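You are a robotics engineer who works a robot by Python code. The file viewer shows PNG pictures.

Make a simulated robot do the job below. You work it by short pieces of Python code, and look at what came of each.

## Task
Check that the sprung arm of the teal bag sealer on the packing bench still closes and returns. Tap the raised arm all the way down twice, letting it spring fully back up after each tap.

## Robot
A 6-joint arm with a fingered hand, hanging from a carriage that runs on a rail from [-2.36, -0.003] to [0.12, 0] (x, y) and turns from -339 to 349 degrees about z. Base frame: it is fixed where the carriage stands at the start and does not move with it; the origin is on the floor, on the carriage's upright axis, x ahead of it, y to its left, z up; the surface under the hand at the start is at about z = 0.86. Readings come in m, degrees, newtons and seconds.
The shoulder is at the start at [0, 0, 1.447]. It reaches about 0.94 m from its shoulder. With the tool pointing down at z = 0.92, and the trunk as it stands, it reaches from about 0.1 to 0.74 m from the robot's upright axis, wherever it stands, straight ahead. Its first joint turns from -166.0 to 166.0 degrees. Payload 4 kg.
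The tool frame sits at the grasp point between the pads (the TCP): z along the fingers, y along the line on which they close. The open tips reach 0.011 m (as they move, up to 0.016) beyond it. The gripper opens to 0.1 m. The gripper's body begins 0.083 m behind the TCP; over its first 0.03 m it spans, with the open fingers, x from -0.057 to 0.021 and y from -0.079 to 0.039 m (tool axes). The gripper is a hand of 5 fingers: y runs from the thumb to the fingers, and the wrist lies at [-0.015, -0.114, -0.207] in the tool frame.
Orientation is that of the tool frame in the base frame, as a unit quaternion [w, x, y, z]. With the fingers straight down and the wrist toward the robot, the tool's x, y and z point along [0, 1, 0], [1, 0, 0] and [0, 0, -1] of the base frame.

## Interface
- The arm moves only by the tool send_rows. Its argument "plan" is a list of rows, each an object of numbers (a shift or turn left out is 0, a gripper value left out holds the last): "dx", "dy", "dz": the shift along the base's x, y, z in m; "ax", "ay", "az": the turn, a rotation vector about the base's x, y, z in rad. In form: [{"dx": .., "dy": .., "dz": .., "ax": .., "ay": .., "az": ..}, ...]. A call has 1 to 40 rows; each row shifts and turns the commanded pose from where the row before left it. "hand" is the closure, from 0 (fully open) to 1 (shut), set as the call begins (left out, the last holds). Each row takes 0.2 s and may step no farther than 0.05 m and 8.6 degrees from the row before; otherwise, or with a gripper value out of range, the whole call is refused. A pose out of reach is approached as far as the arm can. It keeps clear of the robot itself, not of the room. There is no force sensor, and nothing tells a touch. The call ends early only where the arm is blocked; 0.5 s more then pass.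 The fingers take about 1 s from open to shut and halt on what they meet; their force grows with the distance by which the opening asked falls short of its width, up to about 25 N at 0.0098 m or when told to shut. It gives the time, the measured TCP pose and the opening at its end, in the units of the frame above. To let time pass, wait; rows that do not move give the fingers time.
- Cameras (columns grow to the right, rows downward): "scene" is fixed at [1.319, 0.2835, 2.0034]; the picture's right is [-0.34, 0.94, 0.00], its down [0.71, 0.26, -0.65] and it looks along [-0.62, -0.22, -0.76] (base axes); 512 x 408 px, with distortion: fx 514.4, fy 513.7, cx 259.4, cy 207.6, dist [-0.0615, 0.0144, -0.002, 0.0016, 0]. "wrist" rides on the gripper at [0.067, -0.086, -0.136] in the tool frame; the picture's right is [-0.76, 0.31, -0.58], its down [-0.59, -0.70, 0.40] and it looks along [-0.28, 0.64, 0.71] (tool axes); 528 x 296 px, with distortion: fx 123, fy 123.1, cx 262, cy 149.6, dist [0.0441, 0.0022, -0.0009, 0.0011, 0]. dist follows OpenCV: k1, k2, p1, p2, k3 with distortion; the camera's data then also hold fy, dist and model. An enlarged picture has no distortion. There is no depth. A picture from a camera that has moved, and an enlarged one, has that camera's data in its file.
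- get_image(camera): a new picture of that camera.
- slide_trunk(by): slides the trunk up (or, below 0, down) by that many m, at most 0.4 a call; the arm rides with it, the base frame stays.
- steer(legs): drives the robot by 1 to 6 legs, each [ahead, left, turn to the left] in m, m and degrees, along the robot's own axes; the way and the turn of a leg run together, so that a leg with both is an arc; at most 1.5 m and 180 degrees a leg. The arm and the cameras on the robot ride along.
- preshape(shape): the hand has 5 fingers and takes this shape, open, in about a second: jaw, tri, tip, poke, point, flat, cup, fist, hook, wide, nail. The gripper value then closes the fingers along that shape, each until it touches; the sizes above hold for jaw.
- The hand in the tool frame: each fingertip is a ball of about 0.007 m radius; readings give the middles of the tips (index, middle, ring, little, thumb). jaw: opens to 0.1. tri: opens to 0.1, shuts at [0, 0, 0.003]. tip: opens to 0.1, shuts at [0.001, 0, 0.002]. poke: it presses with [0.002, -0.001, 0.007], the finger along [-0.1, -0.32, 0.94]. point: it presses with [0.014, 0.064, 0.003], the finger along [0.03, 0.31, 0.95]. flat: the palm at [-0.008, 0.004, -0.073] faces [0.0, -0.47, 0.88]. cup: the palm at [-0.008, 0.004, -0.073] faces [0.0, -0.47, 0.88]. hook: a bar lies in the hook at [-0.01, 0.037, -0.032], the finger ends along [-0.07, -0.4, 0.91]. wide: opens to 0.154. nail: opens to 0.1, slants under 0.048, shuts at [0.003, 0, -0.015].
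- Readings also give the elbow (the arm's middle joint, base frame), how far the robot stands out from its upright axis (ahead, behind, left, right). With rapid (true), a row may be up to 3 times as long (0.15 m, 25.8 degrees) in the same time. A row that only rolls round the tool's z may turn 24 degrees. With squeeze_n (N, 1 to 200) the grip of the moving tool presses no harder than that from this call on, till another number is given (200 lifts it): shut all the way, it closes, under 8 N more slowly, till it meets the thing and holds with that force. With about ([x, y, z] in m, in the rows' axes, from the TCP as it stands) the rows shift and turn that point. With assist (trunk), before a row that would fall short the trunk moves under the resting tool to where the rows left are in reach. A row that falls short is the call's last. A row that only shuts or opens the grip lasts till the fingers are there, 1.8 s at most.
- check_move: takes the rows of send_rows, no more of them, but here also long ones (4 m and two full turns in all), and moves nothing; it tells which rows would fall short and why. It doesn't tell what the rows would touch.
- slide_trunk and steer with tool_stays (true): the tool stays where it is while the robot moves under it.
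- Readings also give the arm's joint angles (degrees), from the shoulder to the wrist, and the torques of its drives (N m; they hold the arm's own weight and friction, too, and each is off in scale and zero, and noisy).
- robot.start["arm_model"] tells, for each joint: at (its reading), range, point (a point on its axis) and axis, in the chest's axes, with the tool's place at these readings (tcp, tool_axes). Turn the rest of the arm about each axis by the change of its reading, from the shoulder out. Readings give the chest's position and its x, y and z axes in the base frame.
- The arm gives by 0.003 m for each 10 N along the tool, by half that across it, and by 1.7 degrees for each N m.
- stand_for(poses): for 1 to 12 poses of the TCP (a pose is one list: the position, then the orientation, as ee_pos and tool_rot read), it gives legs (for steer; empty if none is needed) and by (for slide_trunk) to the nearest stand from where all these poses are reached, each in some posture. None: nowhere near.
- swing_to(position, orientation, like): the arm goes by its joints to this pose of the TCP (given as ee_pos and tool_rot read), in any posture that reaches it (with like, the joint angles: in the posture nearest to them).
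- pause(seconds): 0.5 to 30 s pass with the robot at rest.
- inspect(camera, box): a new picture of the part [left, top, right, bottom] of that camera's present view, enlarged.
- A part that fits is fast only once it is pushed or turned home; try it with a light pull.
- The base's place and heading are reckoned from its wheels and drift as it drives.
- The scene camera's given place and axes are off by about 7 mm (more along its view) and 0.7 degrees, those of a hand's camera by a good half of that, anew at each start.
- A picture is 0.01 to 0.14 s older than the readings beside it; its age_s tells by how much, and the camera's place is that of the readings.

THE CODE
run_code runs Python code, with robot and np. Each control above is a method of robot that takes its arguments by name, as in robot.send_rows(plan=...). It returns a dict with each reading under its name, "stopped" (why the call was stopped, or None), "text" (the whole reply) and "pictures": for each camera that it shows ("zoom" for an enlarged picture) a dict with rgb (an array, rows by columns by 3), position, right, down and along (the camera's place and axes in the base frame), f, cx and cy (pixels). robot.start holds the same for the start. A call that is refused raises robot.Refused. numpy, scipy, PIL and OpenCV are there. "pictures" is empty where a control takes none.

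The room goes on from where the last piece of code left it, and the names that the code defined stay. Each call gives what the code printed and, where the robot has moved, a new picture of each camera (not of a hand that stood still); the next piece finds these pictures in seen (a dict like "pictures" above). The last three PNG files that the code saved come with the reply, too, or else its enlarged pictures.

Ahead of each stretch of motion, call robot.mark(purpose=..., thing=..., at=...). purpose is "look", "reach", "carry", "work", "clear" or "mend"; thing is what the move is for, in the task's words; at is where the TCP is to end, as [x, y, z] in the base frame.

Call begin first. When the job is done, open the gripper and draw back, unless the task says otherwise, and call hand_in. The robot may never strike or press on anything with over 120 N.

Request:
begin()

```text
The code runs in /workdir/runs/start0.
time_s: 0.0
ee_pos: [0.6551, -0.107, 1.3699]
tool_rot: [0.0, 0.707, 0.708, 0.0]
grip_width: 0.1
shape: jaw
fingertips: [[0.0064, 0.0545, 0.0006], [-0.011, 0.0563, 0.0044], [-0.0285, 0.0571, 0.0001], [-0.0437, 0.0528, -0.0205], [0.0002, -0.0578, 0.0027]]
joint angles: [10.4, 64.3, 0.0, 84.0, 16.5, -112.5, -23.7]
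joint torques: [0.69, 25.16, -0.08, 3.5, -0.03, 1.13, 0.19]
elbow: [0.343, -0.0628, 1.3225]
trunk travel left (down, up): [-0.4, 0.2]
robot x, y, heading: [0.0012, -0.0009, -0.2]
stands out: [0.725, 0.094, 0.109, 0.173]
chest position: [-0.0009, -0.0004, 1.4464]
chest axes: [[1.0, 0.0, 0.0], [0.0, 1.0, 0.0], [0.0, 0.0, 1.0]]
at 0 s; pictures: scene, wrist
```

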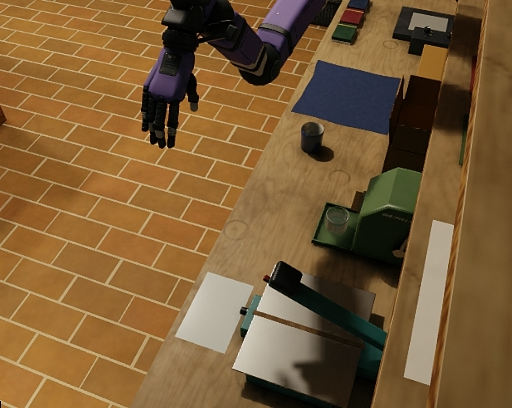

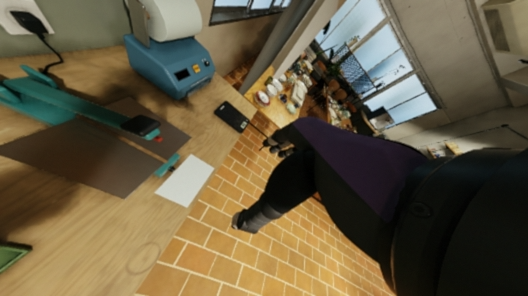

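```python
import numpy as np, json
from PIL import Image
print({k:v for k,v in robot.start.items() if k not in('pictures','text')})
for c,p in robot.start['pictures'].items():
    print(c,{k:v for k,v in p.items() if k!='rgb'})
z1=robot.inspect(camera='scene',box=[200,240,420,408])
z2=robot.inspect(camera='wrist',box=[0,50,240,220])
for z in (z1,z2):
    print({k:(v if k!='rgb' else v.shape) for k,v in z['pictures']['zoom'].items()})
```

```text
{'stopped': None, 'time_s': 0.0, 'ee_pos': [0.6551, -0.107, 1.3699], 'tool_rot': [0.0, 0.707, 0.708, 0.0], 'grip_width': 0.1, 'shape': 'jaw', 'fingertips': [[0.0064, 0.0545, 0.0006], [-0.011, 0.0563, 0.0044], [-0.0285, 0.0571, 0.0001], [-0.0437, 0.0528, -0.0205], [0.0002, -0.0578, 0.0027]], 'joint angles': [10.4, 64.3, 0.0, 84.0, 16.5, -112.5, -23.7], 'joint torques': [0.69, 25.16, -0.08, 3.5, -0.03, 1.13, 0.19], 'elbow': [0.343, -0.0628, 1.3225], 'trunk travel left (down, up)': [-0.4, 0.2], 'robot x, y, heading': [0.0012, -0.0009, -0.2], 'stands out': [0.725, 0.094, 0.109, 0.173], 'chest position': [-0.0009, -0.0004, 1.4464], 'chest axes': [[1.0, 0.0, 0.0], [0.0, 1.0, 0.0], [0.0, 0.0, 1.0]], 'arm_model': {'at': [10.43, 64.27, 0.0, 83.98, 16.49, -112.54, -23.66], 'range': [[-164.0, 164.0], [-66.0, 124.0], [0.0, 0.0], [2.0, 147.0], [-84.0, 84.0], [-115.0, 115.0], [-172.0, 172.0]], 'point': [[0.0, 0.0, 0.1028], [0.0, 0.0, 0.0], [0.0987, -0.0182, -0.0483], [0.3449, -0.0635, -0.1273], [0.5054, -0.093, 0.0653], [0.5402, -0.122, 0.129], [0.5823, -0.122, 0.0731]], 'axis': [[0.0, 0.0, -1.0], [-0.181, -0.9835, 0.0], [0.0, 0.0, 0.0], [-0.181, -0.9835, 0.0], [0.8363, -0.1539, -0.5262], [-0.3204, -0.916, -0.2414], [0.6018, -0.0001, -0.7986]], 'slides': [False, False, False, False, False, False, False], 'tcp': [0.6544, -0.107, -0.078], 'tool_axes':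 [[0.0, 1.0, -0.0001], [1.0, 0.0, 0.0], [0.0, -0.0001, -1.0]]}}
scene {'position': array([1.319 , 0.2835, 2.0034]), 'right': array([-0.3395,  0.9406,  0.    ]), 'down': array([ 0.7114,  0.2567, -0.6543]), 'along': array([-0.6154, -0.2221, -0.7563]), 'f': 514.4, 'cx': 259.4, 'cy': 207.6, 'fy': 513.7, 'dist': array([-0.0615,  0.0144, -0.002 ,  0.0016,  0.    ]), 'model': 'radial', 'age_s': 0.115}
wrist {'position': array([ 0.5673, -0.0415,  1.5044]), 'right': array([ 0.3064, -0.7579,  0.576 ]), 'down': array([-0.7041, -0.5876, -0.3987]), 'along': array([ 0.6406, -0.2834, -0.7136]), 'f': 123.0, 'cx': 262.0, 'cy': 149.6, 'fy': 123.1, 'dist': array([ 0.0441,  0.0022, -0.0009,  0.0011,  0.    ]), 'model': 'radial', 'age_s': 0.043}
{'position': array([1.319 , 0.2835, 2.0034]), 'right': array([-0.3395,  0.9406,  0.    ]), 'down': array([ 0.7114,  0.2567, -0.6543]), 'along': array([-0.6154, -0.2221, -0.7563]), 'f': 1180.0, 'cx': 138.2, 'cy': -66.7, 'age_s': 0.115, 'rgb': (410, 512, 3)}
{'position': array([ 0.5673, -0.0415,  1.5044]), 'right': array([ 0.3064, -0.7579,  0.576 ]), 'down': array([-0.7041, -0.5876, -0.3987]), 'along': array([ 0.6406, -0.2834, -0.7136]), 'f': 219.6, 'cx': 453.5, 'cy': 172.2, 'age_s': 0.043, 'rgb': (296, 528, 3)}
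at 0 s; pictures: 002_zoom.png, 003_zoom.png
```

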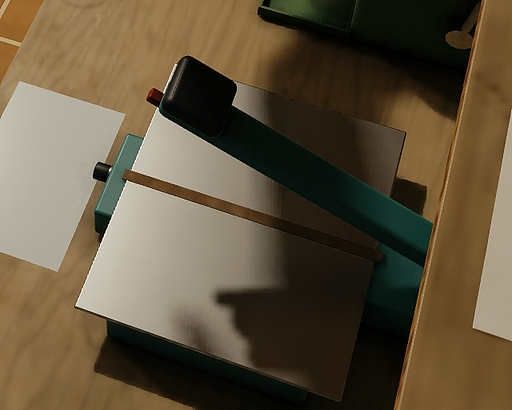

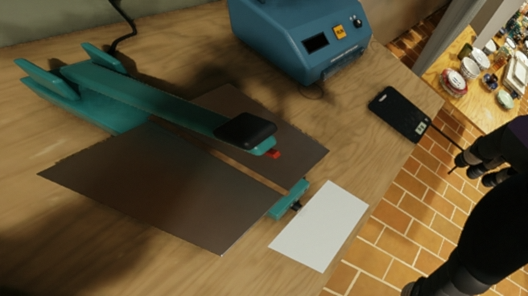

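```python
Z={}
def zoom(name,cam,box,scale=2):
    z=robot.inspect(camera=cam,box=box)['pictures']['zoom']
    Z[name]=z
    im=Image.fromarray(z['rgb']); 
    a=np.asarray(im).astype(float)/255
    a=(a**0.65*255).astype(np.uint8)
    im=Image.fromarray(a).resize((im.width*scale,im.height*scale),Image.LANCZOS); im.save(name+'.png')
    print(name,{k:(v if k!='rgb' else v.shape) for k,v in z.items()})
zoom('s1','scene',[230,250,330,330])
zoom('w1','wrist',[100,100,200,190])
zoom('w2','wrist',[0,55,110,135])
```

```text
s1 {'position': array([1.319 , 0.2835, 2.0034]), 'right': array([-0.3395,  0.9406,  0.    ]), 'down': array([ 0.7114,  0.2567, -0.6543]), 'along': array([-0.6154, -0.2221, -0.7563]), 'f': 2608.0, 'cx': 151.3, 'cy': -215.7, 'age_s': 0.115, 'rgb': (410, 512, 3)}
w1 {'position': array([ 0.5673, -0.0415,  1.5044]), 'right': array([ 0.3064, -0.7579,  0.576 ]), 'down': array([-0.7041, -0.5876, -0.3987]), 'along': array([ 0.6406, -0.2834, -0.7136]), 'f': 411.9, 'cx': 619.9, 'cy': 162.8, 'age_s': 0.043, 'rgb': (296, 528, 3)}
w2 {'position': array([ 0.5673, -0.0415,  1.5044]), 'right': array([ 0.3064, -0.7579,  0.576 ]), 'down': array([-0.7041, -0.5876, -0.3987]), 'along': array([ 0.6406, -0.2834, -0.7136]), 'f': 487.4, 'cx': 986.9, 'cy': 344.3, 'age_s': 0.043, 'rgb': (296, 528, 3)}
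at 0 s; pictures: s1.png, w1.png, w2.png
```

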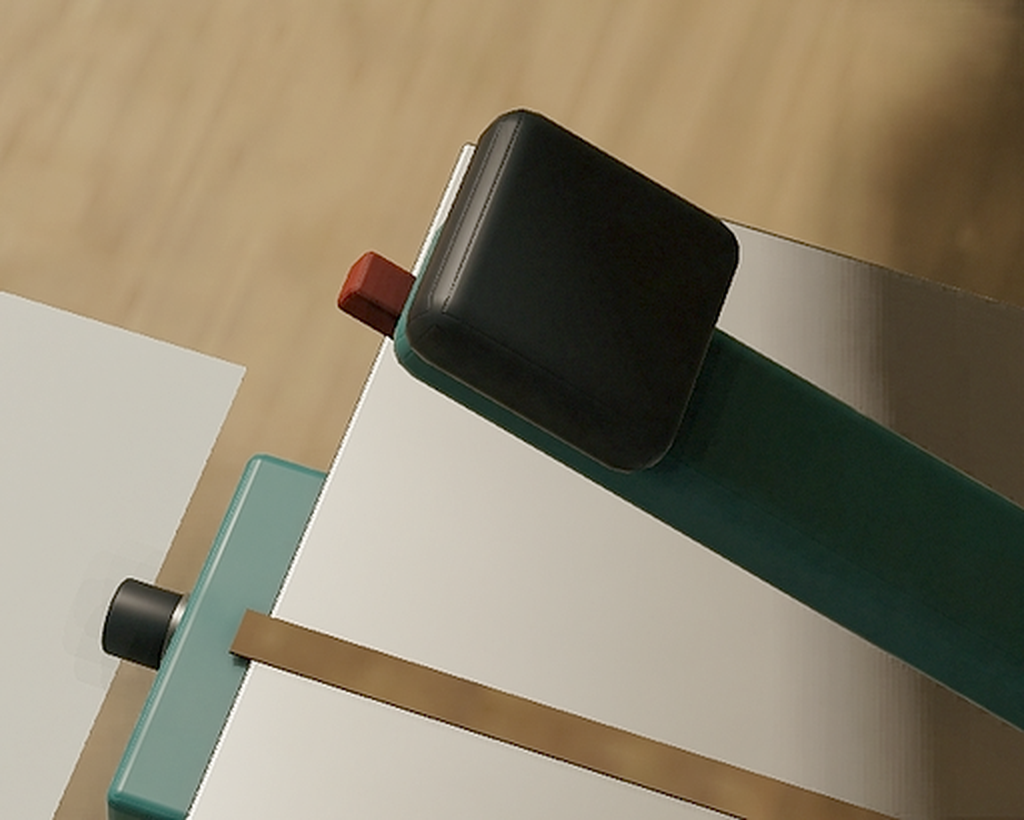

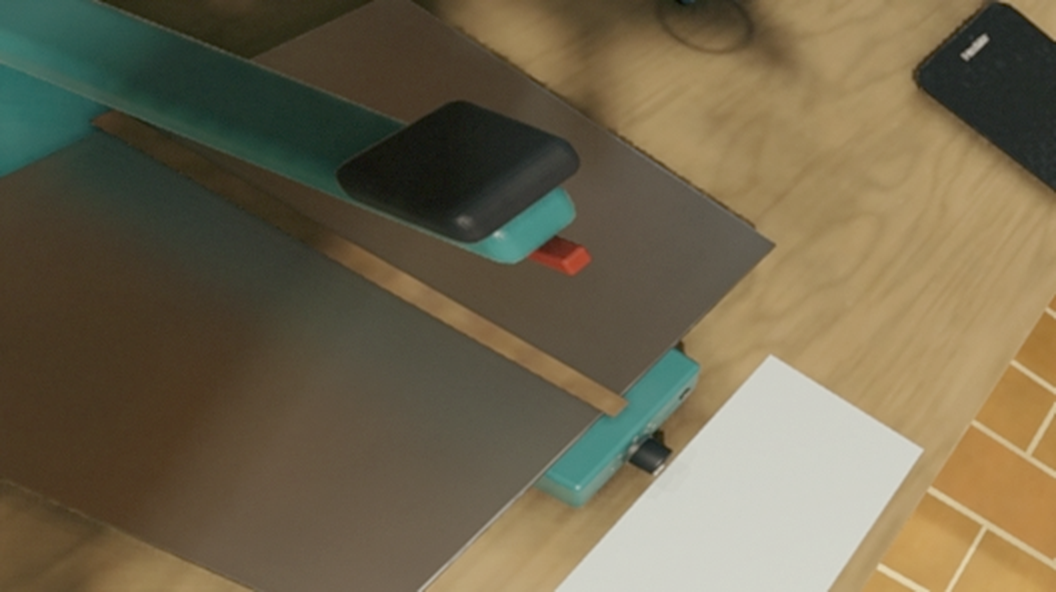

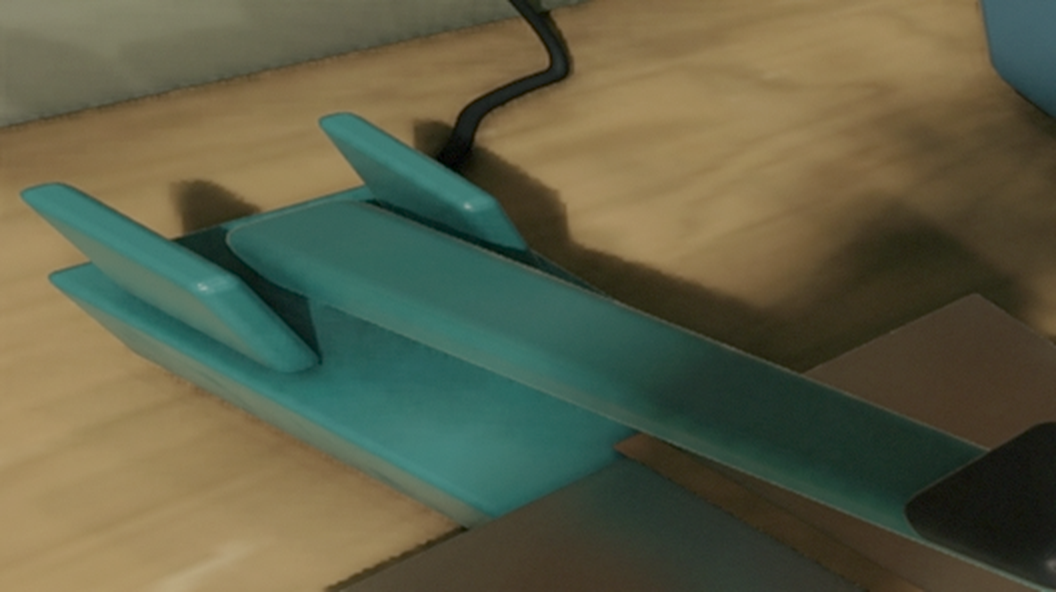

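```python
Z['z1']=z1['pictures']['zoom'];Z['z2']=z2['pictures']['zoom']
def ray(name,u,v,s=2):
    z=Z[name]; u=(u+0.5)/s-0.5; v=(v+0.5)/s-0.5
    d=z['along']+z['right']*(u-z['cx'])/z['f']+z['down']*(v-z['cy'])/z['f']
    return np.array(z['position']),d/np.linalg.norm(d)
def tri(*rs):
    A=np.zeros((3,3));b=np.zeros(3)
    for p,d in rs:
        M=np.eye(3)-np.outer(d,d);A+=M;b+=M@p
    x=np.linalg.solve(A,b)
    return x,[np.linalg.norm((np.eye(3)-np.outer(d,d))@(x-p)) for p,d in rs]
def onz(r,z):
    p,d=r;return p+d*(z-p[2])/d[2]
np.set_printoptions(precision=4,suppress=True)
F={'strip f-x':(ray('s1',246,609),ray('w1',615,416)),
'strip f+x':(ray('s1',232,651),ray('w1',628,401)),
'red -x':(ray('s1',370,252),ray('w1',568,260)),
'red +x':(ray('s1',345,292),ray('w1',586,247)),
'pad f-x':(ray('s1',520,118),ray('w1',463,218)),
'pad f+x':(ray('s1',445,305),ray('w1',566,147)),
'pad b-x':(ray('s1',728,238),ray('w1',350,170)),
'pad b+x':(ray('s1',655,425),ray('w1',460,105)),
'plate f+x':(ray('z1',76,307,1),ray('w1',775,244)),
'plate f-x':(ray('s1',465,144),ray('z2',221,256,1)),
'plate b-x':(ray('z1',406,131,1),ray('z2',38,174,1)),
'plate b+x':(ray('z1',340,401,1),ray('w2',976,293)),
'strip b-x':(ray('z1',383,253,1),ray('w2',614,447)),
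'paper -x,+y':(ray('z1',125,114,1),ray('z2',268,247,1)),
'paper -x,-y':(ray('z1',20,82,1),ray('z2',322,273,1)),
'paper +x,+y':(ray('z1',58,271,1),ray('z2',328,180,1)),
}
for k,v in F.items(): print(k,*tri(*v))
```

```text
strip f-x [0.7355 0.0659 0.9083] [np.float64(0.0069447398267678505), np.float64(0.006944739826767775)]
strip f+x [0.7469 0.0667 0.908 ] [np.float64(0.007103520330360095), np.float64(0.0071035203303600825)]
red -x [0.736  0.0947 1.0767] [np.float64(0.00630709089906757), np.float64(0.006307090899067579)]
red +x [0.7462 0.0937 1.0759] [np.float64(0.0072538104678813295), np.float64(0.0072538104678813884)]
pad f-x [0.7151 0.1195 1.1103] [np.float64(0.005894528946304453), np.float64(0.005894528946304613)]
pad f+x [0.7643 0.1197 1.1107] [np.float64(0.0057650375536232945), np.float64(0.005765037553623402)]
pad b-x [0.7154 0.1657 1.0902] [np.float64(0.005747554517319176), np.float64(0.0057475545173192085)]
pad b+x [0.7637 0.1654 1.0904] [np.float64(0.00625961204595497), np.float64(0.006259612045954755)]
plate f+x [0.8923 0.0735 0.9061] [np.float64(0.00735919558375189), np.float64(0.0073591955837518834)]
plate f-x [0.59   0.0715 0.9069] [np.float64(0.007152610078803056), np.float64(0.0071526100788029245)]
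plate b-x [0.5889 0.3311 0.9081] [np.float64(0.005820878174917074), np.float64(0.0058208781749169965)]
plate b+x [0.8914 0.3338 0.9068] [np.float64(0.007952376684280806), np.float64(0.007952376684280784)]
strip b-x [0.7343 0.3392 0.9066] [np.float64(0.007342039379571792), np.float64(0.007342039379571901)]
paper -x,+y [0.6396 0.0292 0.8511] [np.float64(0.006561166322026663), np.float64(0.006561166322026622)]
paper -x,-y [ 0.6405 -0.1004  0.8494] [np.float64(0.006981130041449722), np.float64(0.006981130041449652)]
paper +x,+y [0.8421 0.0312 0.8524] [np.float64(0.007467740931481732), np.float64(0.007467740931481591)]
at 0 s; pictures: none, as the robot has not moved
```

```python
from scipy.spatial.transform import Rotation as Rot
from PIL import ImageDraw
def Rq(q): return Rot.from_quat([q[1],q[2],q[3],q[0]]).as_matrix()
def proj(z,P,s=2):
    d=np.array(P)-z['position']
    u=z['cx']+z['f']*(d@z['right'])/(d@z['along']); v=z['cy']+z['f']*(d@z['down'])/(d@z['along'])
    return np.array([(u+.5)*s-.5,(v+.5)*s-.5])
st=robot.start
tips=np.array(st['ee_pos'])+np.array(st['fingertips'])@Rq(st['tool_rot']).T
zoom('s2','scene',[125,85,215,157])
zoom('w3','wrist',[215,120,315,250])
for n in ('s2','w3'):
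    im=Image.open(n+'.png');d=ImageDraw.Draw(im)
    for t in tips:
        u,v=proj(Z[n],t); r=0.007*Z[n]['f']*2/((t-Z[n]['position'])@Z[n]['along'])
        d.ellipse([u-r,v-r,u+r,v+r],outline='lime'); print(n,u,v,r)
    im.save(n+'.png')
def onx(r,x):
    p,d=r;return p+d*(x-p[0])/d[0]
for nm,uv in dict(cheekN_topback=(25,190),cheekN_topfront=(207,287),cheekN_botfront=(295,372),base_backN=(50,277),cheekF_topback=(325,120),cheekF_topfront=(468,205),arm_backN=(228,238),arm_backF=(360,202)).items():
    r=ray('w2',*uv); print(nm,[onz(r,z) for z in (0.905,0.94,0.97)])
```

```text
s2 {'position': array([1.319 , 0.2835, 2.0034]), 'right': array([-0.3395,  0.9406,  0.    ]), 'down': array([ 0.7114,  0.2567, -0.6543]), 'along': array([-0.6154, -0.2221, -0.7563]), 'f': 2891.4, 'cx': 761.6, 'cy': 694.5, 'age_s': 0.115, 'rgb': (410, 512, 3)}
w3 {'position': array([ 0.5673, -0.0415,  1.5044]), 'right': array([ 0.3064, -0.7579,  0.576 ]), 'down': array([-0.7041, -0.5876, -0.3987]), 'along': array([ 0.6406, -0.2834, -0.7136]), 'f': 286.3, 'cx': 257.2, 'cy': 68.6, 'age_s': 0.043, 'rgb': (296, 528, 3)}
s2 574.2417362093083 668.2851215333355 43.06836660014085
s2 476.00784957745213 668.3996552882024 42.81259756958522
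s2 373.78243521897184 627.4095865951209 42.80685395076967
s2 282.64050931623865 493.4330454188663 43.24447455579541
s2 825.5568326552044 261.7190774324945 39.99975679053697
w3 544.3695990609133 105.07175231299271 19.620529952349667
w3 574.2019372143121 134.50872983636353 18.80927739510037
w3 616.0248064417476 155.76563026459058 18.59815614377998
w3 685.0546167171372 167.50332332602565 19.804884994151934
w3 429.2863150642693 441.6044135174248 29.54745945998881
cheekN_topback [array([0.7074, 0.5116, 0.905 ]), array([0.6993, 0.4793, 0.94  ]), array([0.6922, 0.4516, 0.97  ])]
cheekN_topfront [array([0.7086, 0.46  , 0.905 ]), array([0.7003, 0.4307, 0.94  ]), array([0.6932, 0.4056, 0.97  ])]
cheekN_botfront [array([0.6973, 0.4199, 0.905 ]), array([0.6897, 0.393 , 0.94  ]), array([0.6832, 0.3699, 0.97  ])]
base_backN [array([0.6861, 0.4792, 0.905 ]), array([0.6792, 0.4488, 0.94  ]), array([0.6732, 0.4227, 0.97  ])]
cheekF_topback [array([0.7869, 0.5112, 0.905 ]), array([0.7741, 0.4789, 0.94  ]), array([0.7631, 0.4513, 0.97  ])]
cheekF_topfront [array([0.7877, 0.4615, 0.905 ]), array([0.7748, 0.4321, 0.94  ]), array([0.7638, 0.4069, 0.97  ])]
arm_backN [array([0.7276, 0.4755, 0.905 ]), array([0.7183, 0.4453, 0.94  ]), array([0.7102, 0.4194, 0.97  ])]
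arm_backF [array([0.7653, 0.4751, 0.905 ]), array([0.7537, 0.4449, 0.94  ]), array([0.7438, 0.419 , 0.97  ])]
at 0 s; pictures: s2.png, w3.png
```

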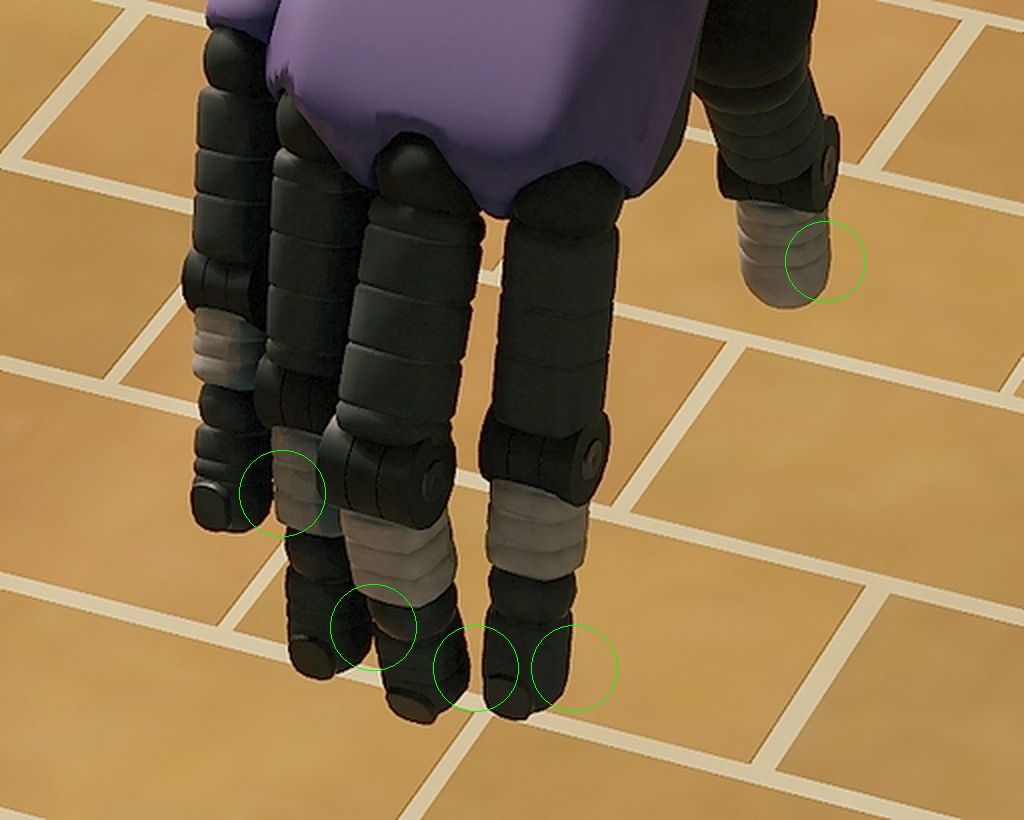

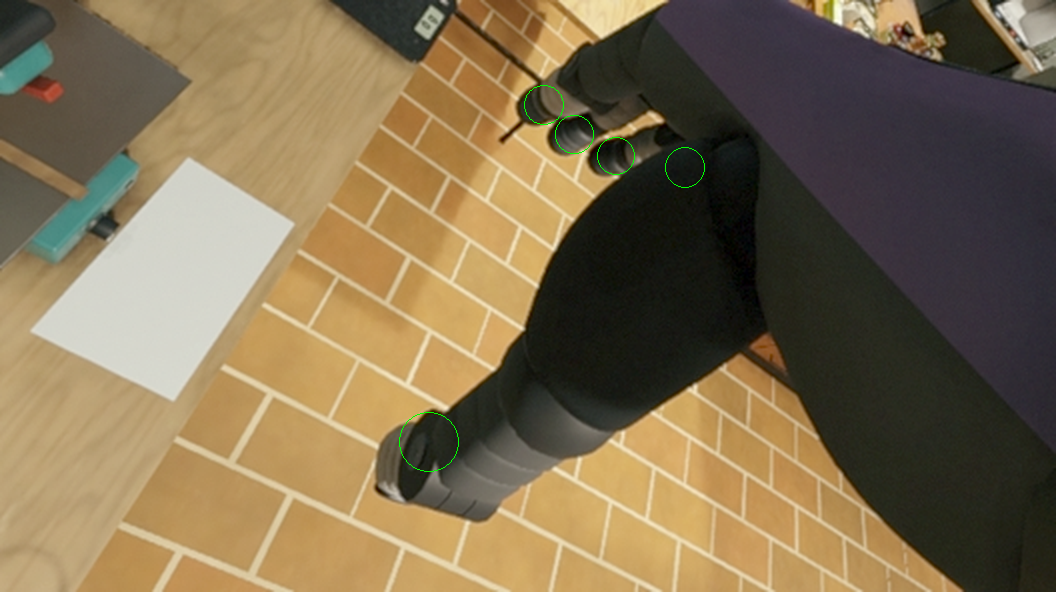

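```python
from scipy.optimize import least_squares
obs_s=[(527,672),(425,675),(328,632),(232,492),(783,264)]
obs_w=[(539,106),(570,136),(611,157)]
def corr(r,c):
    p,d=r; return p+c[:3], Rot.from_rotvec(c[3:]).apply(d)
def dist_vec(r,x):
    p,d=r; v=x-p; return (v-d*(v@d))/np.linalg.norm(v)
def res(c):
    cs,cw=c[:6],c[6:]; o=[]
    for t,uv in zip(tips,obs_s): o+=list(dist_vec(corr(ray('s2',*uv),cs),t)/0.0015)
    for t,uv in zip(tips,obs_w): o+=list(dist_vec(corr(ray('w3',*uv),cw),t)/0.01)
    for k,(a,b) in F.items():
        a=corr(a,cs);b=corr(b,cw);x,_=tri(a,b)
        o+=list(dist_vec(a,x)/0.001)+list(dist_vec(b,x)/0.003)
    o+=list(cs[:3]/0.006)+list(cs[3:]/0.009)+list(cw[:3]/0.003)+list(cw[3:]/0.006)
    return np.array(o)
sol=least_squares(res,np.zeros(12));cs,cw=sol.x[:6],sol.x[6:]
print(cs,cw,sol.cost)
P={}
for k,(a,b) in F.items():
    x,e=tri(corr(a,cs),corr(b,cw));P[k]=x;print(k,x,round(e[0],4))
for nm,uv in dict(cheekN_topback=(25,190),cheekN_topfront=(207,287),cheekF_topback=(325,120),cheekF_topfront=(468,205),arm_backN=(228,238),arm_backF=(360,202)).items():
    r=corr(ray('w2',*uv),cw); print(nm,[onz(r,z) for z in (0.92,0.94,0.96)])
```

```text
[-0.0029  0.0026  0.0004  0.0067  0.0025  0.0006] [ 0.001  -0.0007  0.0009 -0.0021 -0.0004 -0.0027] 2.8397422366135645
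strip f-x [0.7339 0.0696 0.9098] 0.0
strip f+x [0.7453 0.0704 0.9095] 0.0001
red -x [0.7347 0.0981 1.0779] 0.0001
red +x [0.7449 0.0971 1.0771] 0.001
pad f-x [0.7139 0.1229 1.1113] 0.0001
pad f+x [0.7631 0.123  1.1119] 0.0003
pad b-x [0.7143 0.1692 1.091 ] 0.0004
pad b+x [0.7626 0.1688 1.0914] 0.0
plate f+x [0.8903 0.0769 0.908 ] 0.0001
plate f-x [0.5883 0.0755 0.9073] 0.0004
plate b-x [0.5872 0.3359 0.9076] 0.001
plate b+x [0.8901 0.3374 0.908 ] 0.0005
strip b-x [0.7331 0.3434 0.9071] 0.0002
paper -x,+y [0.6379 0.0332 0.8524] 0.0005
paper -x,-y [ 0.6389 -0.0961  0.8522] 0.0
paper +x,+y [0.8401 0.0349 0.8544] 0.0001
cheekN_topback [array([0.7066, 0.4952, 0.92  ]), array([0.7019, 0.4768, 0.94  ]), array([0.6971, 0.4585, 0.96  ])]
cheekN_topfront [array([0.7076, 0.4449, 0.92  ]), array([0.7028, 0.4283, 0.94  ]), array([0.6981, 0.4116, 0.96  ])]
cheekF_topback [array([0.7841, 0.4946, 0.92  ]), array([0.7767, 0.4762, 0.94  ]), array([0.7693, 0.4579, 0.96  ])]
cheekF_topfront [array([0.7847, 0.4462, 0.92  ]), array([0.7773, 0.4295, 0.94  ]), array([0.7699, 0.4128, 0.96  ])]
arm_backN [array([0.7262, 0.46  , 0.92  ]), array([0.7208, 0.4428, 0.94  ]), array([0.7154, 0.4256, 0.96  ])]
arm_backF [array([0.7629, 0.4595, 0.92  ]), array([0.7563, 0.4423, 0.94  ]), array([0.7496, 0.4252, 0.96  ])]
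at 0 s; pictures: none, as the robot has not moved
```

```python
H=np.array([0.7385,0.452,0.925]); pad=np.mean([P[k] for k in P if k.startswith('pad')],axis=0); print(pad)
Rr=np.hypot(*(pad-H)[1:]); a0=np.arctan2(pad[2]-H[2],H[1]-pad[1]); print(Rr,np.degrees(a0))
R0=Rq(st['tool_rot']); f=np.array([-0.1,-0.32,0.94]);f/=np.linalg.norm(f)
def align(a,b):
    v=np.cross(a,b);return Rot.from_rotvec(v/np.linalg.norm(v)*np.arccos(a@b)).as_matrix()
tgt=np.array([0,-np.sin(np.radians(8)),-np.cos(np.radians(8))])
Rt=align(R0@f,tgt)@R0
print(Rt, Rt@np.array([-0.015,-0.114,-0.207]))
ball=np.array([0.002,-0.001,0.0])
def tcp_at(deg):
    # fingertip ball resting on the pad's centre when the sealer arm is turned down by deg
    t=np.radians(deg); a=a0-t; s=np.radians(24)-t
    c=np.array([H[0],H[1]-Rr*np.cos(a),H[2]+Rr*np.sin(a)])+0.007*np.array([0,np.sin(s),np.cos(s)])
    return c-Rt@ball
def row(d,r=(0,0,0)): return dict(dx=float(d[0]),dy=float(d[1]),dz=float(d[2]),ax=float(r[0]),ay=float(r[1]),az=float(r[2]))
rv=Rot.from_matrix(Rt@R0.T).as_rotvec()
pts=[tcp_at(d) for d in (-5,0,8,16,24,27)]
print(np.array(pts))
plan=[row(pts[0]-np.array(st['ee_pos']),rv)]+[row(b-a) for a,b in zip(pts,pts[1:])]
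print(robot.check_move(plan=plan)['text'])
```

```text
[0.7385 0.146  1.1014]
0.3532223747633747 29.96425202128254
[[-0.0408  0.9472  0.3181]
 [ 0.9984  0.0511 -0.0241]
 [-0.0391  0.3166 -0.9477]] [-0.1732 -0.0158  0.1607]
[[0.7395 0.164  1.1339]
 [0.7395 0.1469 1.1082]
 [0.7395 0.1244 1.0642]
 [0.7395 0.1082 1.0176]
 [0.7395 0.0987 0.9691]
 [0.7395 0.0969 0.9507]]
would fall short: row 1, 2, 3, 4, 5, 6 (row 1: the arm can't take that pose from this posture; short by 0.169 m and 8.0 degrees; another posture of the arm reaches the last pose; with assist the robot looks for a place from which the rows are in reach)
fingertips at the last pose, as now bent (base frame): [[0.791, 0.106, 0.967], [0.795, 0.089, 0.965], [0.794, 0.072, 0.969], [0.784, 0.057, 0.988], [0.685, 0.094, 0.929]]
at 0 s; pictures: scene, wrist
```

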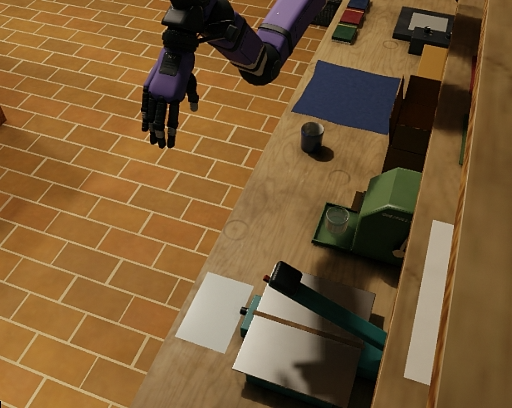

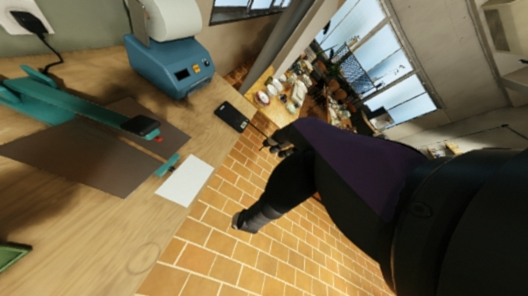

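```python
am=st['arm_model']; q0=np.array(am['at']); rng=np.array(am['range']); chest=np.array(st['chest position'])
def fk(q,ch=chest):
    R=np.eye(3);t=np.zeros(3);pts=[]
    for i in range(7):
        ax=np.array(am['axis'][i]);p=np.array(am['point'][i])
        pts.append(R@p+t+ch)
        if np.linalg.norm(ax)<.5: continue
        Ri=Rot.from_rotvec(ax/np.linalg.norm(ax)*np.radians(q[i]-q0[i])).as_matrix()
        t=t+R@(p-Ri@p);R=R@Ri
    return R@np.array(am['tcp'])+t+ch, R@np.array(am['tool_axes']).T, pts
idx=[0,1,3,4,5,6]
def ik(p,R,qi,ch=chest,bound=False):
    def r(x):
        q=qi.copy();q[idx]=x;a,b,_=fk(q,ch)
        return np.r_[(a-p)*10,Rot.from_matrix(b@R.T).as_rotvec()]
    s=least_squares(r,qi[idx],bounds=(rng[idx,0],rng[idx,1]) if bound else (-np.inf,np.inf))
    q=qi.copy();q[idx]=s.x;return q,np.linalg.norm(s.fun)
def trace(Rt,pts,n=6):
    q=q0.copy();p0=np.array(st['ee_pos']);rv=Rot.from_matrix(Rt@R0.T).as_rotvec()
    for s in np.linspace(0,1,n)[1:]:
        q,e=ik(p0+(pts[0]-p0)*s,Rot.from_rotvec(rv*s).as_matrix()@R0,q);print(np.round(q,1),round(e,4))
    for p in pts[1:]:
        q,e=ik(p,Rt,q);print(' ',np.round(q,1),round(e,4),fk(q)[2][3])
trace(Rt,pts)
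print('R0');trace(R0,pts)
```

```text
[   5.1   57.2    0.    87.9   13.5 -104.8  -17.7] 0.0
[  0.6  50.6   0.   89.3   5.8 -95.5  -7.5] 0.0
[ -0.4  46.6   0.   86.3 -21.9 -84.9  20.2] 0.0342
[-13.8  44.1   0.   80.2  32.3 -70.3 -24.7] 0.0
[-18.1  42.5   0.   71.7  26.8 -57.  -15.7] 0.0
  [-15.9  40.1   0.   71.3  21.9 -54.8 -12.2] 0.0 [0.2565 0.073  1.1865]
  [-13.   37.1   0.   68.5  15.6 -49.7  -7.8] 0.0 [0.2467 0.0566 1.1732]
  [-10.8  35.5   0.   63.2  11.3 -43.   -4.8] 0.0 [0.2409 0.0458 1.166 ]
  [ -9.6  35.5   0.   54.8   8.8 -34.7  -2.8] 0.0 [0.2416 0.0404 1.1659]
  [ -9.3  36.    0.   50.6   8.2 -31.1  -2.1] 0.0 [0.2444 0.0397 1.1682]
R0
[   5.3   59.4    0.    84.2   11.2 -107.   -15.1] 0.0
[   0.9   55.3    0.    82.1    3.2 -100.5   -3.9] 0.0
[ -1.6  53.5   0.   76.4 -17.7 -93.1  19. ] 0.0
[-14.4  57.1   0.   61.6  49.3 -78.7 -37.2] 0.0
[-17.   56.7   0.   52.1  31.4 -70.3 -16.3] 0.0
  [-14.9  53.9   0.   53.1  25.5 -69.  -12. ] 0.0 [0.3102 0.0825 1.2578]
  [-12.   50.5   0.   51.7  17.  -64.8  -5.9] 0.0 [0.3027 0.064  1.2394]
  [ -9.9  49.    0.   46.5  11.2 -58.3  -1.8] 0.0 [0.2992 0.0518 1.231 ]
  [ -8.6  49.9   0.   36.2   7.8 -49.1   0.9] 0.0 [0.3037 0.0457 1.2359]
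  [ -8.3  51.5   0.   29.7   6.9 -44.3   1.7] 0.0 [0.3097 0.0451 1.2447]
at 0 s; pictures: none, as the robot has not moved
```

```python
hover=tcp_at(0)+0.055*np.array([0,np.sin(np.radians(20)),np.cos(np.radians(20))])
qh,e=ik(hover,Rt,np.array([-18.1,42.5,0,71.7,26.8,-57,-15.7]));print(hover,qh,e)
for s in np.linspace(0,1,9):
    a,b,pp=fk(q0+(qh-q0)*s);print(round(s,2),a,'elbow',pp[3],'w',pp[4],pp[5],pp[6])
import cv2
def rayfull(p,u,v,c=None):
    K=np.array([[p['f'],0,p['cx']],[0,p['fy'],p['cy']],[0,0,1]])
    x,y=cv2.undistortPoints(np.array([[[u,v]]],float),K,np.array(p['dist']))[0,0]
    d=p['along']+x*p['right']+y*p['down'];r=(np.array(p['position']),d/np.linalg.norm(d))
    return corr(r,c) if c is not None else r
S=st['pictures']['scene']
for nm,uv,zs in [('tray',(312,241),[.87]),('tray2',(327,204),[.87]),('glass',(337,214),[.93,.96]),('mach front top',(362,212),[1.0,1.05,1.1]),('mach top',(392,168),[1.05,1.1,1.15]),('cup',(312,129),[.95]),('shelf',(392,350),[1.2,1.3,1.4,1.5]),('shelf',(428,20),[1.2,1.3,1.4,1.5])]:
    print(nm,[onz(rayfull(S,*uv,cs),z) for z in zs])
qt=Rot.from_matrix(Rt).as_quat();qt=[qt[3],*qt[:3]];print(qt)
print(robot.stand_for(poses=[list(map(float,list(p)+qt)) for p in [hover]+pts]))
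```

```text
[0.7395 0.1657 1.1599] [-18.6871  44.4022   0.      73.0578  30.2138 -59.7873 -19.0828] 1.5697720672176301e-09
0.0 [ 0.6535 -0.1074  1.3684] elbow [ 0.344  -0.0639  1.3191] w [ 0.5045 -0.0934  1.5117] [ 0.5393 -0.1224  1.5754] [ 0.5814 -0.1224  1.5195]
0.12 [ 0.6789 -0.0739  1.3438] elbow [ 0.3415 -0.0412  1.304 ] w [ 0.5161 -0.0619  1.4852] [ 0.5561 -0.0913  1.5456] [ 0.6006 -0.0906  1.4915]
0.25 [ 0.7003 -0.0393  1.3184] elbow [ 0.3369 -0.019   1.2892] w [ 0.5242 -0.0293  1.4582] [ 0.5694 -0.0585  1.5149] [ 0.616  -0.0571  1.4628]
0.38 [ 0.7174 -0.0041  1.2925] elbow [0.3303 0.0024 1.2747] w [0.5287 0.0042 1.4307] [ 0.5788 -0.0243  1.4836] [ 0.6275 -0.0226  1.4333]
0.5 [0.7303 0.0313 1.2661] elbow [0.3217 0.0229 1.2605] w [0.5297 0.0379 1.4029] [0.5844 0.0108 1.4516] [0.635  0.0126 1.4034]
0.62 [0.7388 0.0664 1.2395] elbow [0.3113 0.0422 1.2467] w [0.5269 0.0716 1.3747] [0.5859 0.0462 1.4192] [0.6384 0.048  1.373 ]
0.75 [0.7432 0.1007 1.2127] elbow [0.2992 0.0601 1.2332] w [0.5204 0.1048 1.3464] [0.5833 0.0816 1.3865] [0.6376 0.0831 1.3423]
0.88 [0.7433 0.1339 1.1861] elbow [0.2856 0.0766 1.2201] w [0.5103 0.1371 1.3179] [0.5767 0.1163 1.3535] [0.6327 0.1175 1.3115]
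1.0 [0.7395 0.1657 1.1599] elbow [0.2706 0.0914 1.2075] w [0.4967 0.1679 1.2894] [0.5661 0.1499 1.3205] [0.6238 0.1507 1.2809]
tray [array([0.4556, 0.1382, 0.87  ])]
tray2 [array([0.3091, 0.1418, 0.87  ])]
glass [array([0.3883, 0.1847, 0.93  ]), array([0.4142, 0.1875, 0.96  ])]
mach front top [array([0.42  , 0.2501, 1.    ]), array([0.4647, 0.2519, 1.05  ]), array([0.5093, 0.2537, 1.1   ])]
mach top [array([0.2866, 0.2936, 1.05  ]), array([0.3405, 0.2932, 1.1   ]), array([0.3945, 0.2928, 1.15  ])]
cup [array([0.0931, 0.0269, 0.95  ])]
shelf [array([0.8817, 0.372 , 1.2   ]), array([0.9357, 0.3614, 1.3   ]), array([0.9898, 0.3507, 1.4   ]), array([1.0438, 0.34  , 1.5   ])]
shelf [array([-0.2394,  0.2824,  1.2   ]), array([-0.0458,  0.2829,  1.3   ]), array([0.1477, 0.2833, 1.4   ]), array([0.3412, 0.2838, 1.5   ])]
[np.float64(0.1250648468217575), np.float64(0.6811368493289698), np.float64(0.7140920075620975), np.float64(0.10239131462965056)]
{'stopped': None, 'text': 'legs: [[0.0736, 0.0001, 0.0]]\nby: -0.1', 'legs': [[0.0736, 0.0001, 0.0]], 'by': -0.1, 'pictures': {}}
at 0 s; pictures: scene, wrist
```

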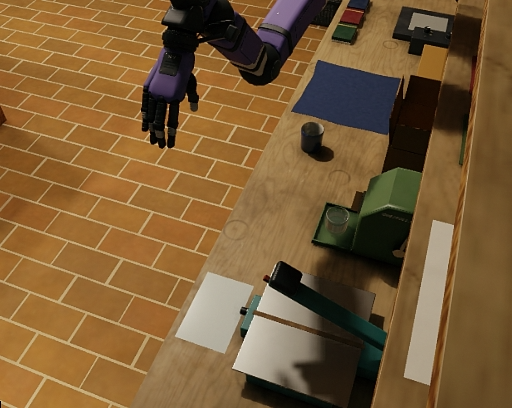

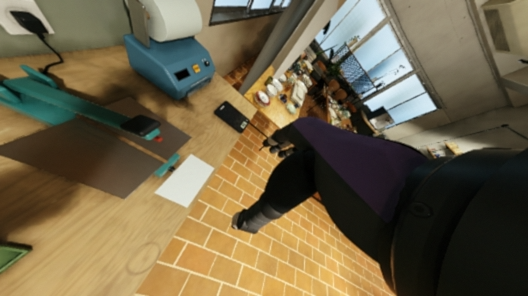

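```python
robot.mark(purpose='reach',thing='raised arm of the teal bag sealer',at=[float(x) for x in hover])
r=robot.preshape(shape='poke');print(r['text'])
r=robot.swing_to(position=[float(x) for x in hover],orientation=[float(x) for x in qt],like=[float(x) for x in qh]);print(r['text'])
```

```text
time_s: 1.6
ee_pos: [0.655, -0.107, 1.3699]
tool_rot: [0.0, 0.707, 0.708, 0.0]
grip_width: 0.0
shape: poke
fingertips: [[0.0022, 0.0072, 0.0026], [-0.0085, -0.0095, -0.0296], [-0.024, -0.0128, -0.0339], [-0.0366, -0.0145, -0.0425], [0.0095, 0.0001, -0.0365]]
joint angles: [10.4, 64.3, 0.0, 84.0, 16.5, -112.5, -23.7]
joint torques: [0.89, 25.06, -0.08, 3.58, 0.03, 1.1, 0.11]
elbow: [0.343, -0.0628, 1.3225]
trunk travel left (down, up): [-0.4, 0.2]
robot x, y, heading: [0.0012, -0.0009, -0.2]
stands out: [0.697, 0.094, 0.109, 0.173]
chest position: [-0.0009, -0.0004, 1.4464]
chest axes: [[1.0, 0.0, 0.0], [0.0, 1.0, 0.0], [0.0, 0.0, 1.0]]
time_s: 3.6
ee_pos: [0.7391, 0.1661, 1.1591]
tool_rot: [0.124, 0.682, 0.713, 0.102]
grip_width: 0.0
shape: poke
fingertips: [[0.0028, 0.0024, -0.0002], [-0.0086, -0.0119, -0.032], [-0.0242, -0.0171, -0.0414], [-0.0341, -0.0154, -0.0489], [0.0073, -0.0035, -0.0389]]
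joint angles: [-18.8, 44.2, 0.0, 73.3, 30.6, -59.8, -19.2]
joint torques: [1.25, 24.09, -0.34, 6.07, -0.33, 1.41, 0.28]
elbow: [0.2694, 0.091, 1.207]
trunk travel left (down, up): [-0.4, 0.2]
robot x, y, heading: [0.0012, -0.0009, -0.2]
stands out: [0.771, 0.096, 0.249, 0.094]
chest position: [-0.0008, -0.0004, 1.4464]
chest axes: [[1.0, -0.0001, 0.0001], [0.0001, 1.0, 0.0], [-0.0001, 0.0, 1.0]]
at 4 s; pictures: scene, wrist
```

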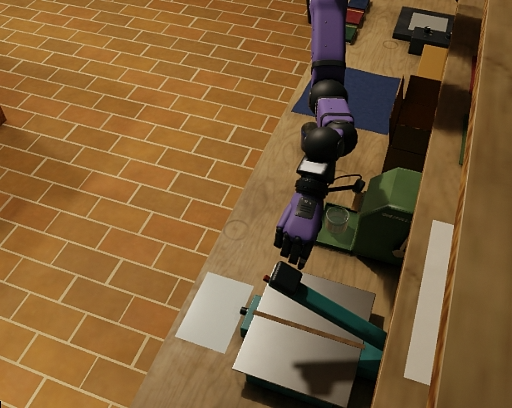

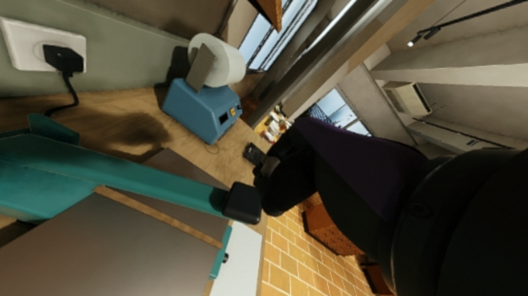

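```python
zoom('w4','wrist',[195,135,295,235])
zoom('s3','scene',[240,225,340,305])
zoom('w5','wrist',[0,100,270,296])
ee=np.array(r['ee_pos']);Rn=Rq(r['tool_rot'])
def projc(z,Pt,c):
    # corrected camera
    Rc=Rot.from_rotvec(c[3:]); zz=dict(z); zz['position']=z['position']+c[:3]
    for k in('right','down','along'): zz[k]=Rc.apply(z[k])
    return proj(zz,Pt)
Rd=Rn@R0.T; cw2=np.r_[Rd@cw[:3],Rd@cw[3:]]
for n,c in (('w4',cw2),('s3',cs),('w5',cw2)):
    im=Image.open(n+'.png');d=ImageDraw.Draw(im)
    for k,t in list(P.items())+[('tip',ee+Rn@np.array(r['fingertips'][0])),('H',H)]:
        u,v=projc(Z[n],t,c); d.ellipse([u-3,v-3,u+3,v+3],outline='lime')
    im.save(n+'.png')
```

```text
w4 {'position': array([0.6088, 0.2316, 1.257 ]), 'right': array([ 0.1359, -0.7273,  0.6727]), 'down': array([-0.5158, -0.6317, -0.5787]), 'along': array([ 0.8458, -0.2683, -0.461 ]), 'f': 370.6, 'cx': 314.2, 'cy': 43.8, 'age_s': 0.032, 'rgb': (296, 528, 3)}
s3 {'position': array([1.319 , 0.2835, 2.0034]), 'right': array([-0.3395,  0.9406,  0.    ]), 'down': array([ 0.7114,  0.2567, -0.6543]), 'along': array([-0.6154, -0.2221, -0.7563]), 'f': 2616.1, 'cx': 99.9, 'cy': -88.7, 'age_s': 0.071, 'rgb': (410, 512, 3)}
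w5 {'position': array([0.6088, 0.2316, 1.257 ]), 'right': array([ 0.1359, -0.7273,  0.6727]), 'down': array([-0.5158, -0.6317, -0.5787]), 'along': array([ 0.8458, -0.2683, -0.461 ]), 'f': 194.3, 'cx': 401.2, 'cy': 77.5, 'age_s': 0.032, 'rgb': (296, 528, 3)}
at 4 s; pictures: w4.png, s3.png, w5.png
```

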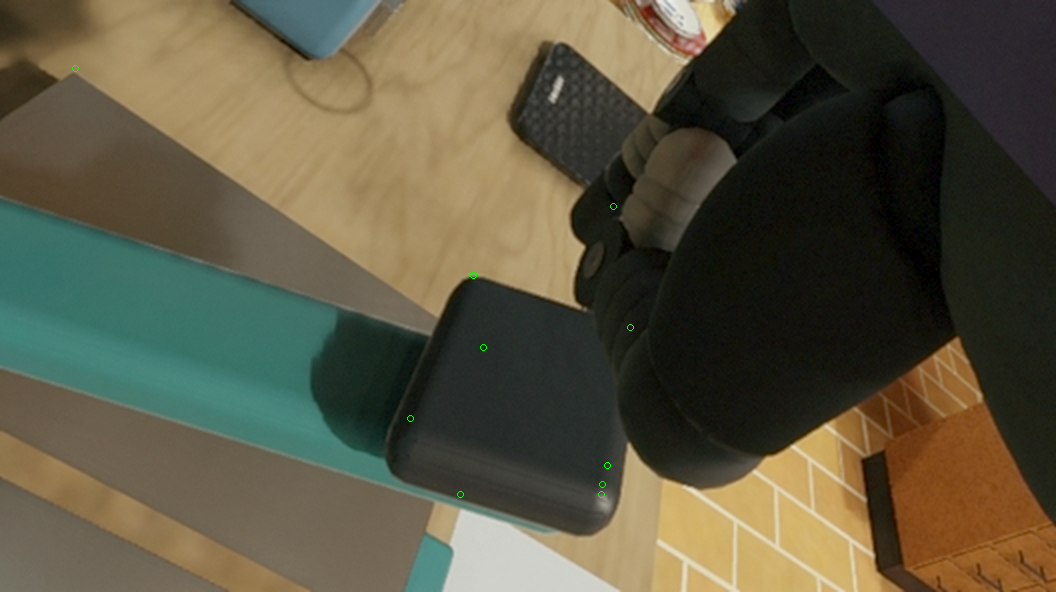

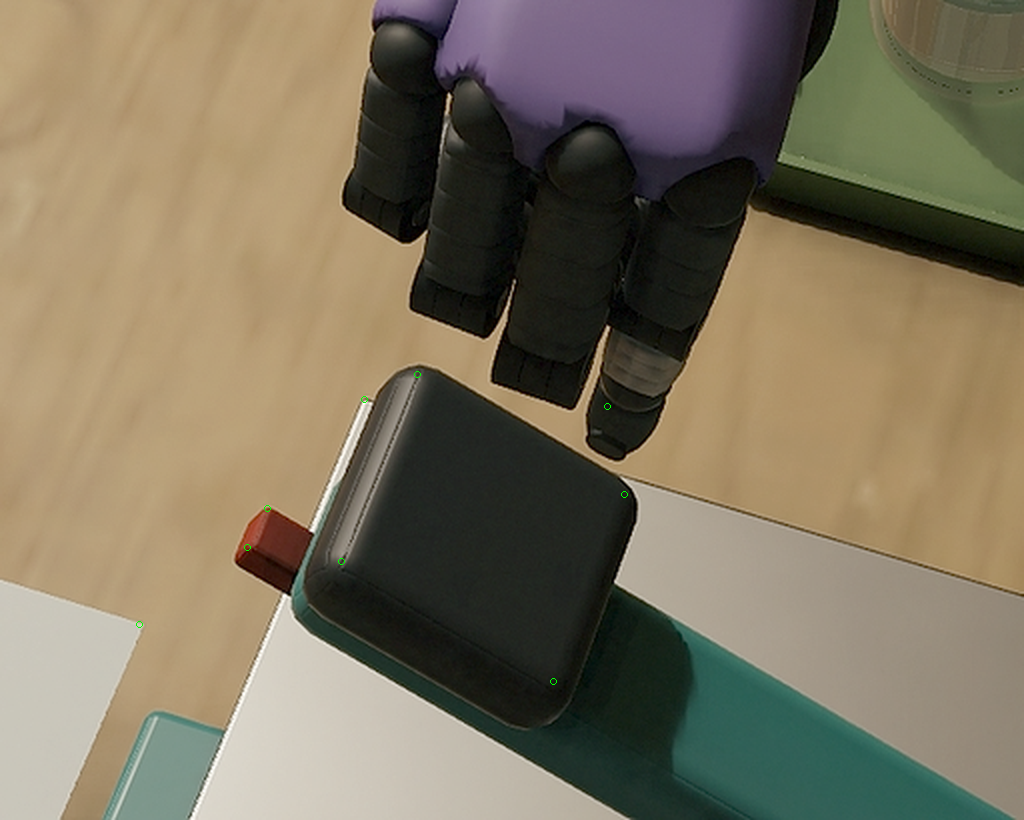

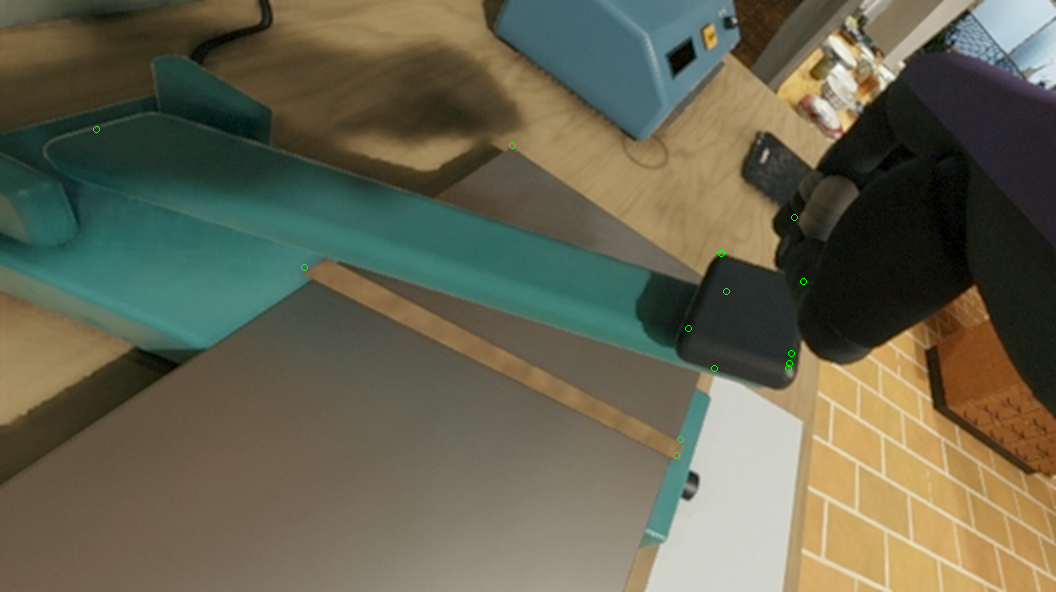

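```python
for nm,a,b in [('arm back N',(230,232),(50,143)),('arm back F',(360,202),(152,114)),('cheekF top back in',(322,121),(153,63)),('cheekF top back out',(350,113),(185,56)),('cheekF top front out',(495,198),(270,109)),('cheekN bot front',(300,370),(55,246)),('strip b',(614,447),(306,274)),('plate b+x',(976,293),(511,149))]:
    print(nm,*tri(corr(ray('w2',*a),cw),corr(ray('w5',*b),cw2)))
for nm,a,b in [('pad f-x',(520,118),(603,497)),('pad b-x',(728,238),(402,428)),('pad b+x',(655,425),(472,283))]:
    print(nm,*tri(corr(ray('s1',*a),cs),corr(ray('w4',*b),cw2)))
cur=np.array(r['ee_pos'])
pp=[cur]+[tcp_at(d) for d in (0,6,12,18,24,27)]
print(robot.check_move(plan=[row(b-a) for a,b in zip(pp,pp[1:])])['text'])
```

```text
arm back N [0.7205 0.4412 0.9424] [np.float64(0.0018561956590890966), np.float64(0.0018561956590891421)]
arm back F [0.76   0.4547 0.9235] [np.float64(0.002010609510958042), np.float64(0.002010609510958291)]
cheekF top back in [0.7723 0.4692 0.9452] [np.float64(0.001928869559232522), np.float64(0.0019288695592323184)]
cheekF top back out [0.7767 0.459  0.958 ] [np.float64(0.0010137493550927482), np.float64(0.0010137493550929086)]
cheekF top front out [0.781  0.4202 0.9492] [np.float64(0.0012633122858978557), np.float64(0.0012633122858981102)]
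cheekN bot front [0.697  0.4098 0.9142] [np.float64(0.0022007143690876774), np.float64(0.0022007143690877962)]
strip b [0.7295 0.3381 0.9146] [np.float64(0.0013617248136753295), np.float64(0.001361724813675108)]
plate b+x [0.8886 0.3369 0.9069] [np.float64(0.0019966973651865992), np.float64(0.001996697365186624)]
pad f-x [0.7123 0.122  1.1097] [np.float64(0.0008152261184553377), np.float64(0.0008152261184552912)]
pad b-x [0.7126 0.1694 1.0888] [np.float64(8.70203883724678e-05), np.float64(8.7020388372429e-05)]
pad b+x [0.7615 0.1681 1.0897] [np.float64(0.000443029180815916), np.float64(0.00044302918081584537)]
every row is in reach
fingertips at the last pose, as now bent (base frame): [[0.742, 0.1, 0.952], [0.719, 0.088, 0.978], [0.712, 0.073, 0.986], [0.711, 0.063, 0.994], [0.724, 0.104, 0.987]]
at 4 s; pictures: scene, wrist
```

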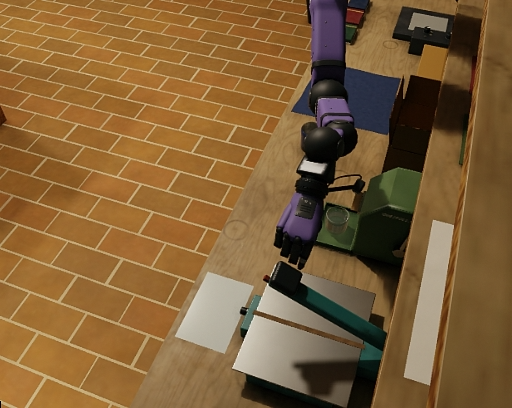

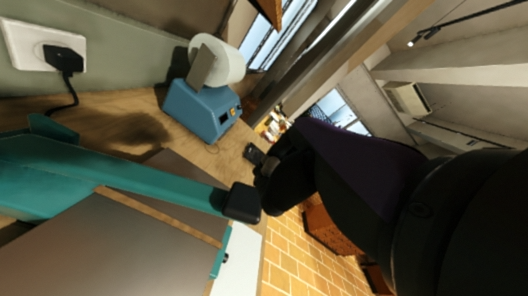

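```python
H=np.array([0.737,0.444,0.925]); pad=np.array([0.737,0.146,1.100])
Rr=np.hypot(*(pad-H)[1:]); a0=np.arctan2(pad[2]-H[2],H[1]-pad[1])
cmd=hover.copy()
def go(pts):
    global cmd
    pp=[cmd]+list(pts)
    r=robot.send_rows(plan=[row(b-a) for a,b in zip(pp,pp[1:])]); cmd=np.array(pp[-1]); return r
down=[tcp_at(d) for d in (-4,-0.5,2.5,7,12,17,21,24,25.5)]
print(np.array(down))
robot.mark(purpose='work',thing='raised arm of the teal bag sealer',at=[float(x) for x in down[-1]])
r=go(down);print(r['text']); print(r['pictures'].keys())
zoom('s4','scene',[225,275,325,355])
zoom('w6','wrist',[150,120,310,280])
```

```text
[[0.738  0.1603 1.1269]
 [0.738  0.1485 1.1094]
 [0.738  0.1393 1.0937]
 [0.738  0.127  1.0695]
 [0.738  0.1156 1.0415]
 [0.738  0.1068 1.0126]
 [0.738  0.1015 0.989 ]
 [0.738  0.0986 0.9711]
 [0.738  0.0976 0.9621]]
time_s: 5.8
ee_pos: [0.7427, 0.0993, 0.9752]
tool_rot: [0.129, 0.681, 0.712, 0.112]
grip_width: 0.0
shape: poke
fingertips: [[0.0029, -0.0014, -0.001], [-0.0086, -0.0119, -0.032], [-0.0242, -0.0171, -0.0414], [-0.0341, -0.0154, -0.0489], [0.0073, -0.0035, -0.0389]]
joint angles: [-9.5, 34.9, 0.0, 56.1, 8.6, -34.5, -2.4]
joint torques: [2.1, 7.57, -0.22, -3.1, 0.36, -1.77, -0.04]
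elbow: [0.2401, 0.0375, 1.1616]
joints allow a turn about the tool's z of: [40.0, -50.0]
trunk travel left (down, up): [-0.4, 0.2]
robot x, y, heading: [0.0011, -0.0009, -0.2]
stands out: [0.773, 0.094, 0.182, 0.094]
chest position: [0.0014, 0.0, 1.4473]
chest axes: [[1.0, 0.0, 0.0012], [0.0, 1.0, 0.0004], [-0.0012, -0.0004, 1.0]]
dict_keys([])
s4 {'position': array([1.319 , 0.2835, 2.0034]), 'right': array([-0.3395,  0.9406,  0.    ]), 'down': array([ 0.7114,  0.2567, -0.6543]), 'along': array([-0.6154, -0.2221, -0.7563]), 'f': 2597.3, 'cx': 176.9, 'cy': -341.5, 'age_s': 0.119, 'rgb': (410, 512, 3)}
w6 {'position': array([0.6099, 0.1638, 1.0714]), 'right': array([ 0.1247, -0.7317,  0.67  ]), 'down': array([-0.5061, -0.6278, -0.5914]), 'along': array([ 0.8534, -0.2654, -0.4486]), 'f': 236.9, 'cx': 322.3, 'cy': 56.6, 'age_s': 0.047, 'rgb': (296, 528, 3)}
at 6 s; pictures: scene, wrist, s4.png, w6.png
```

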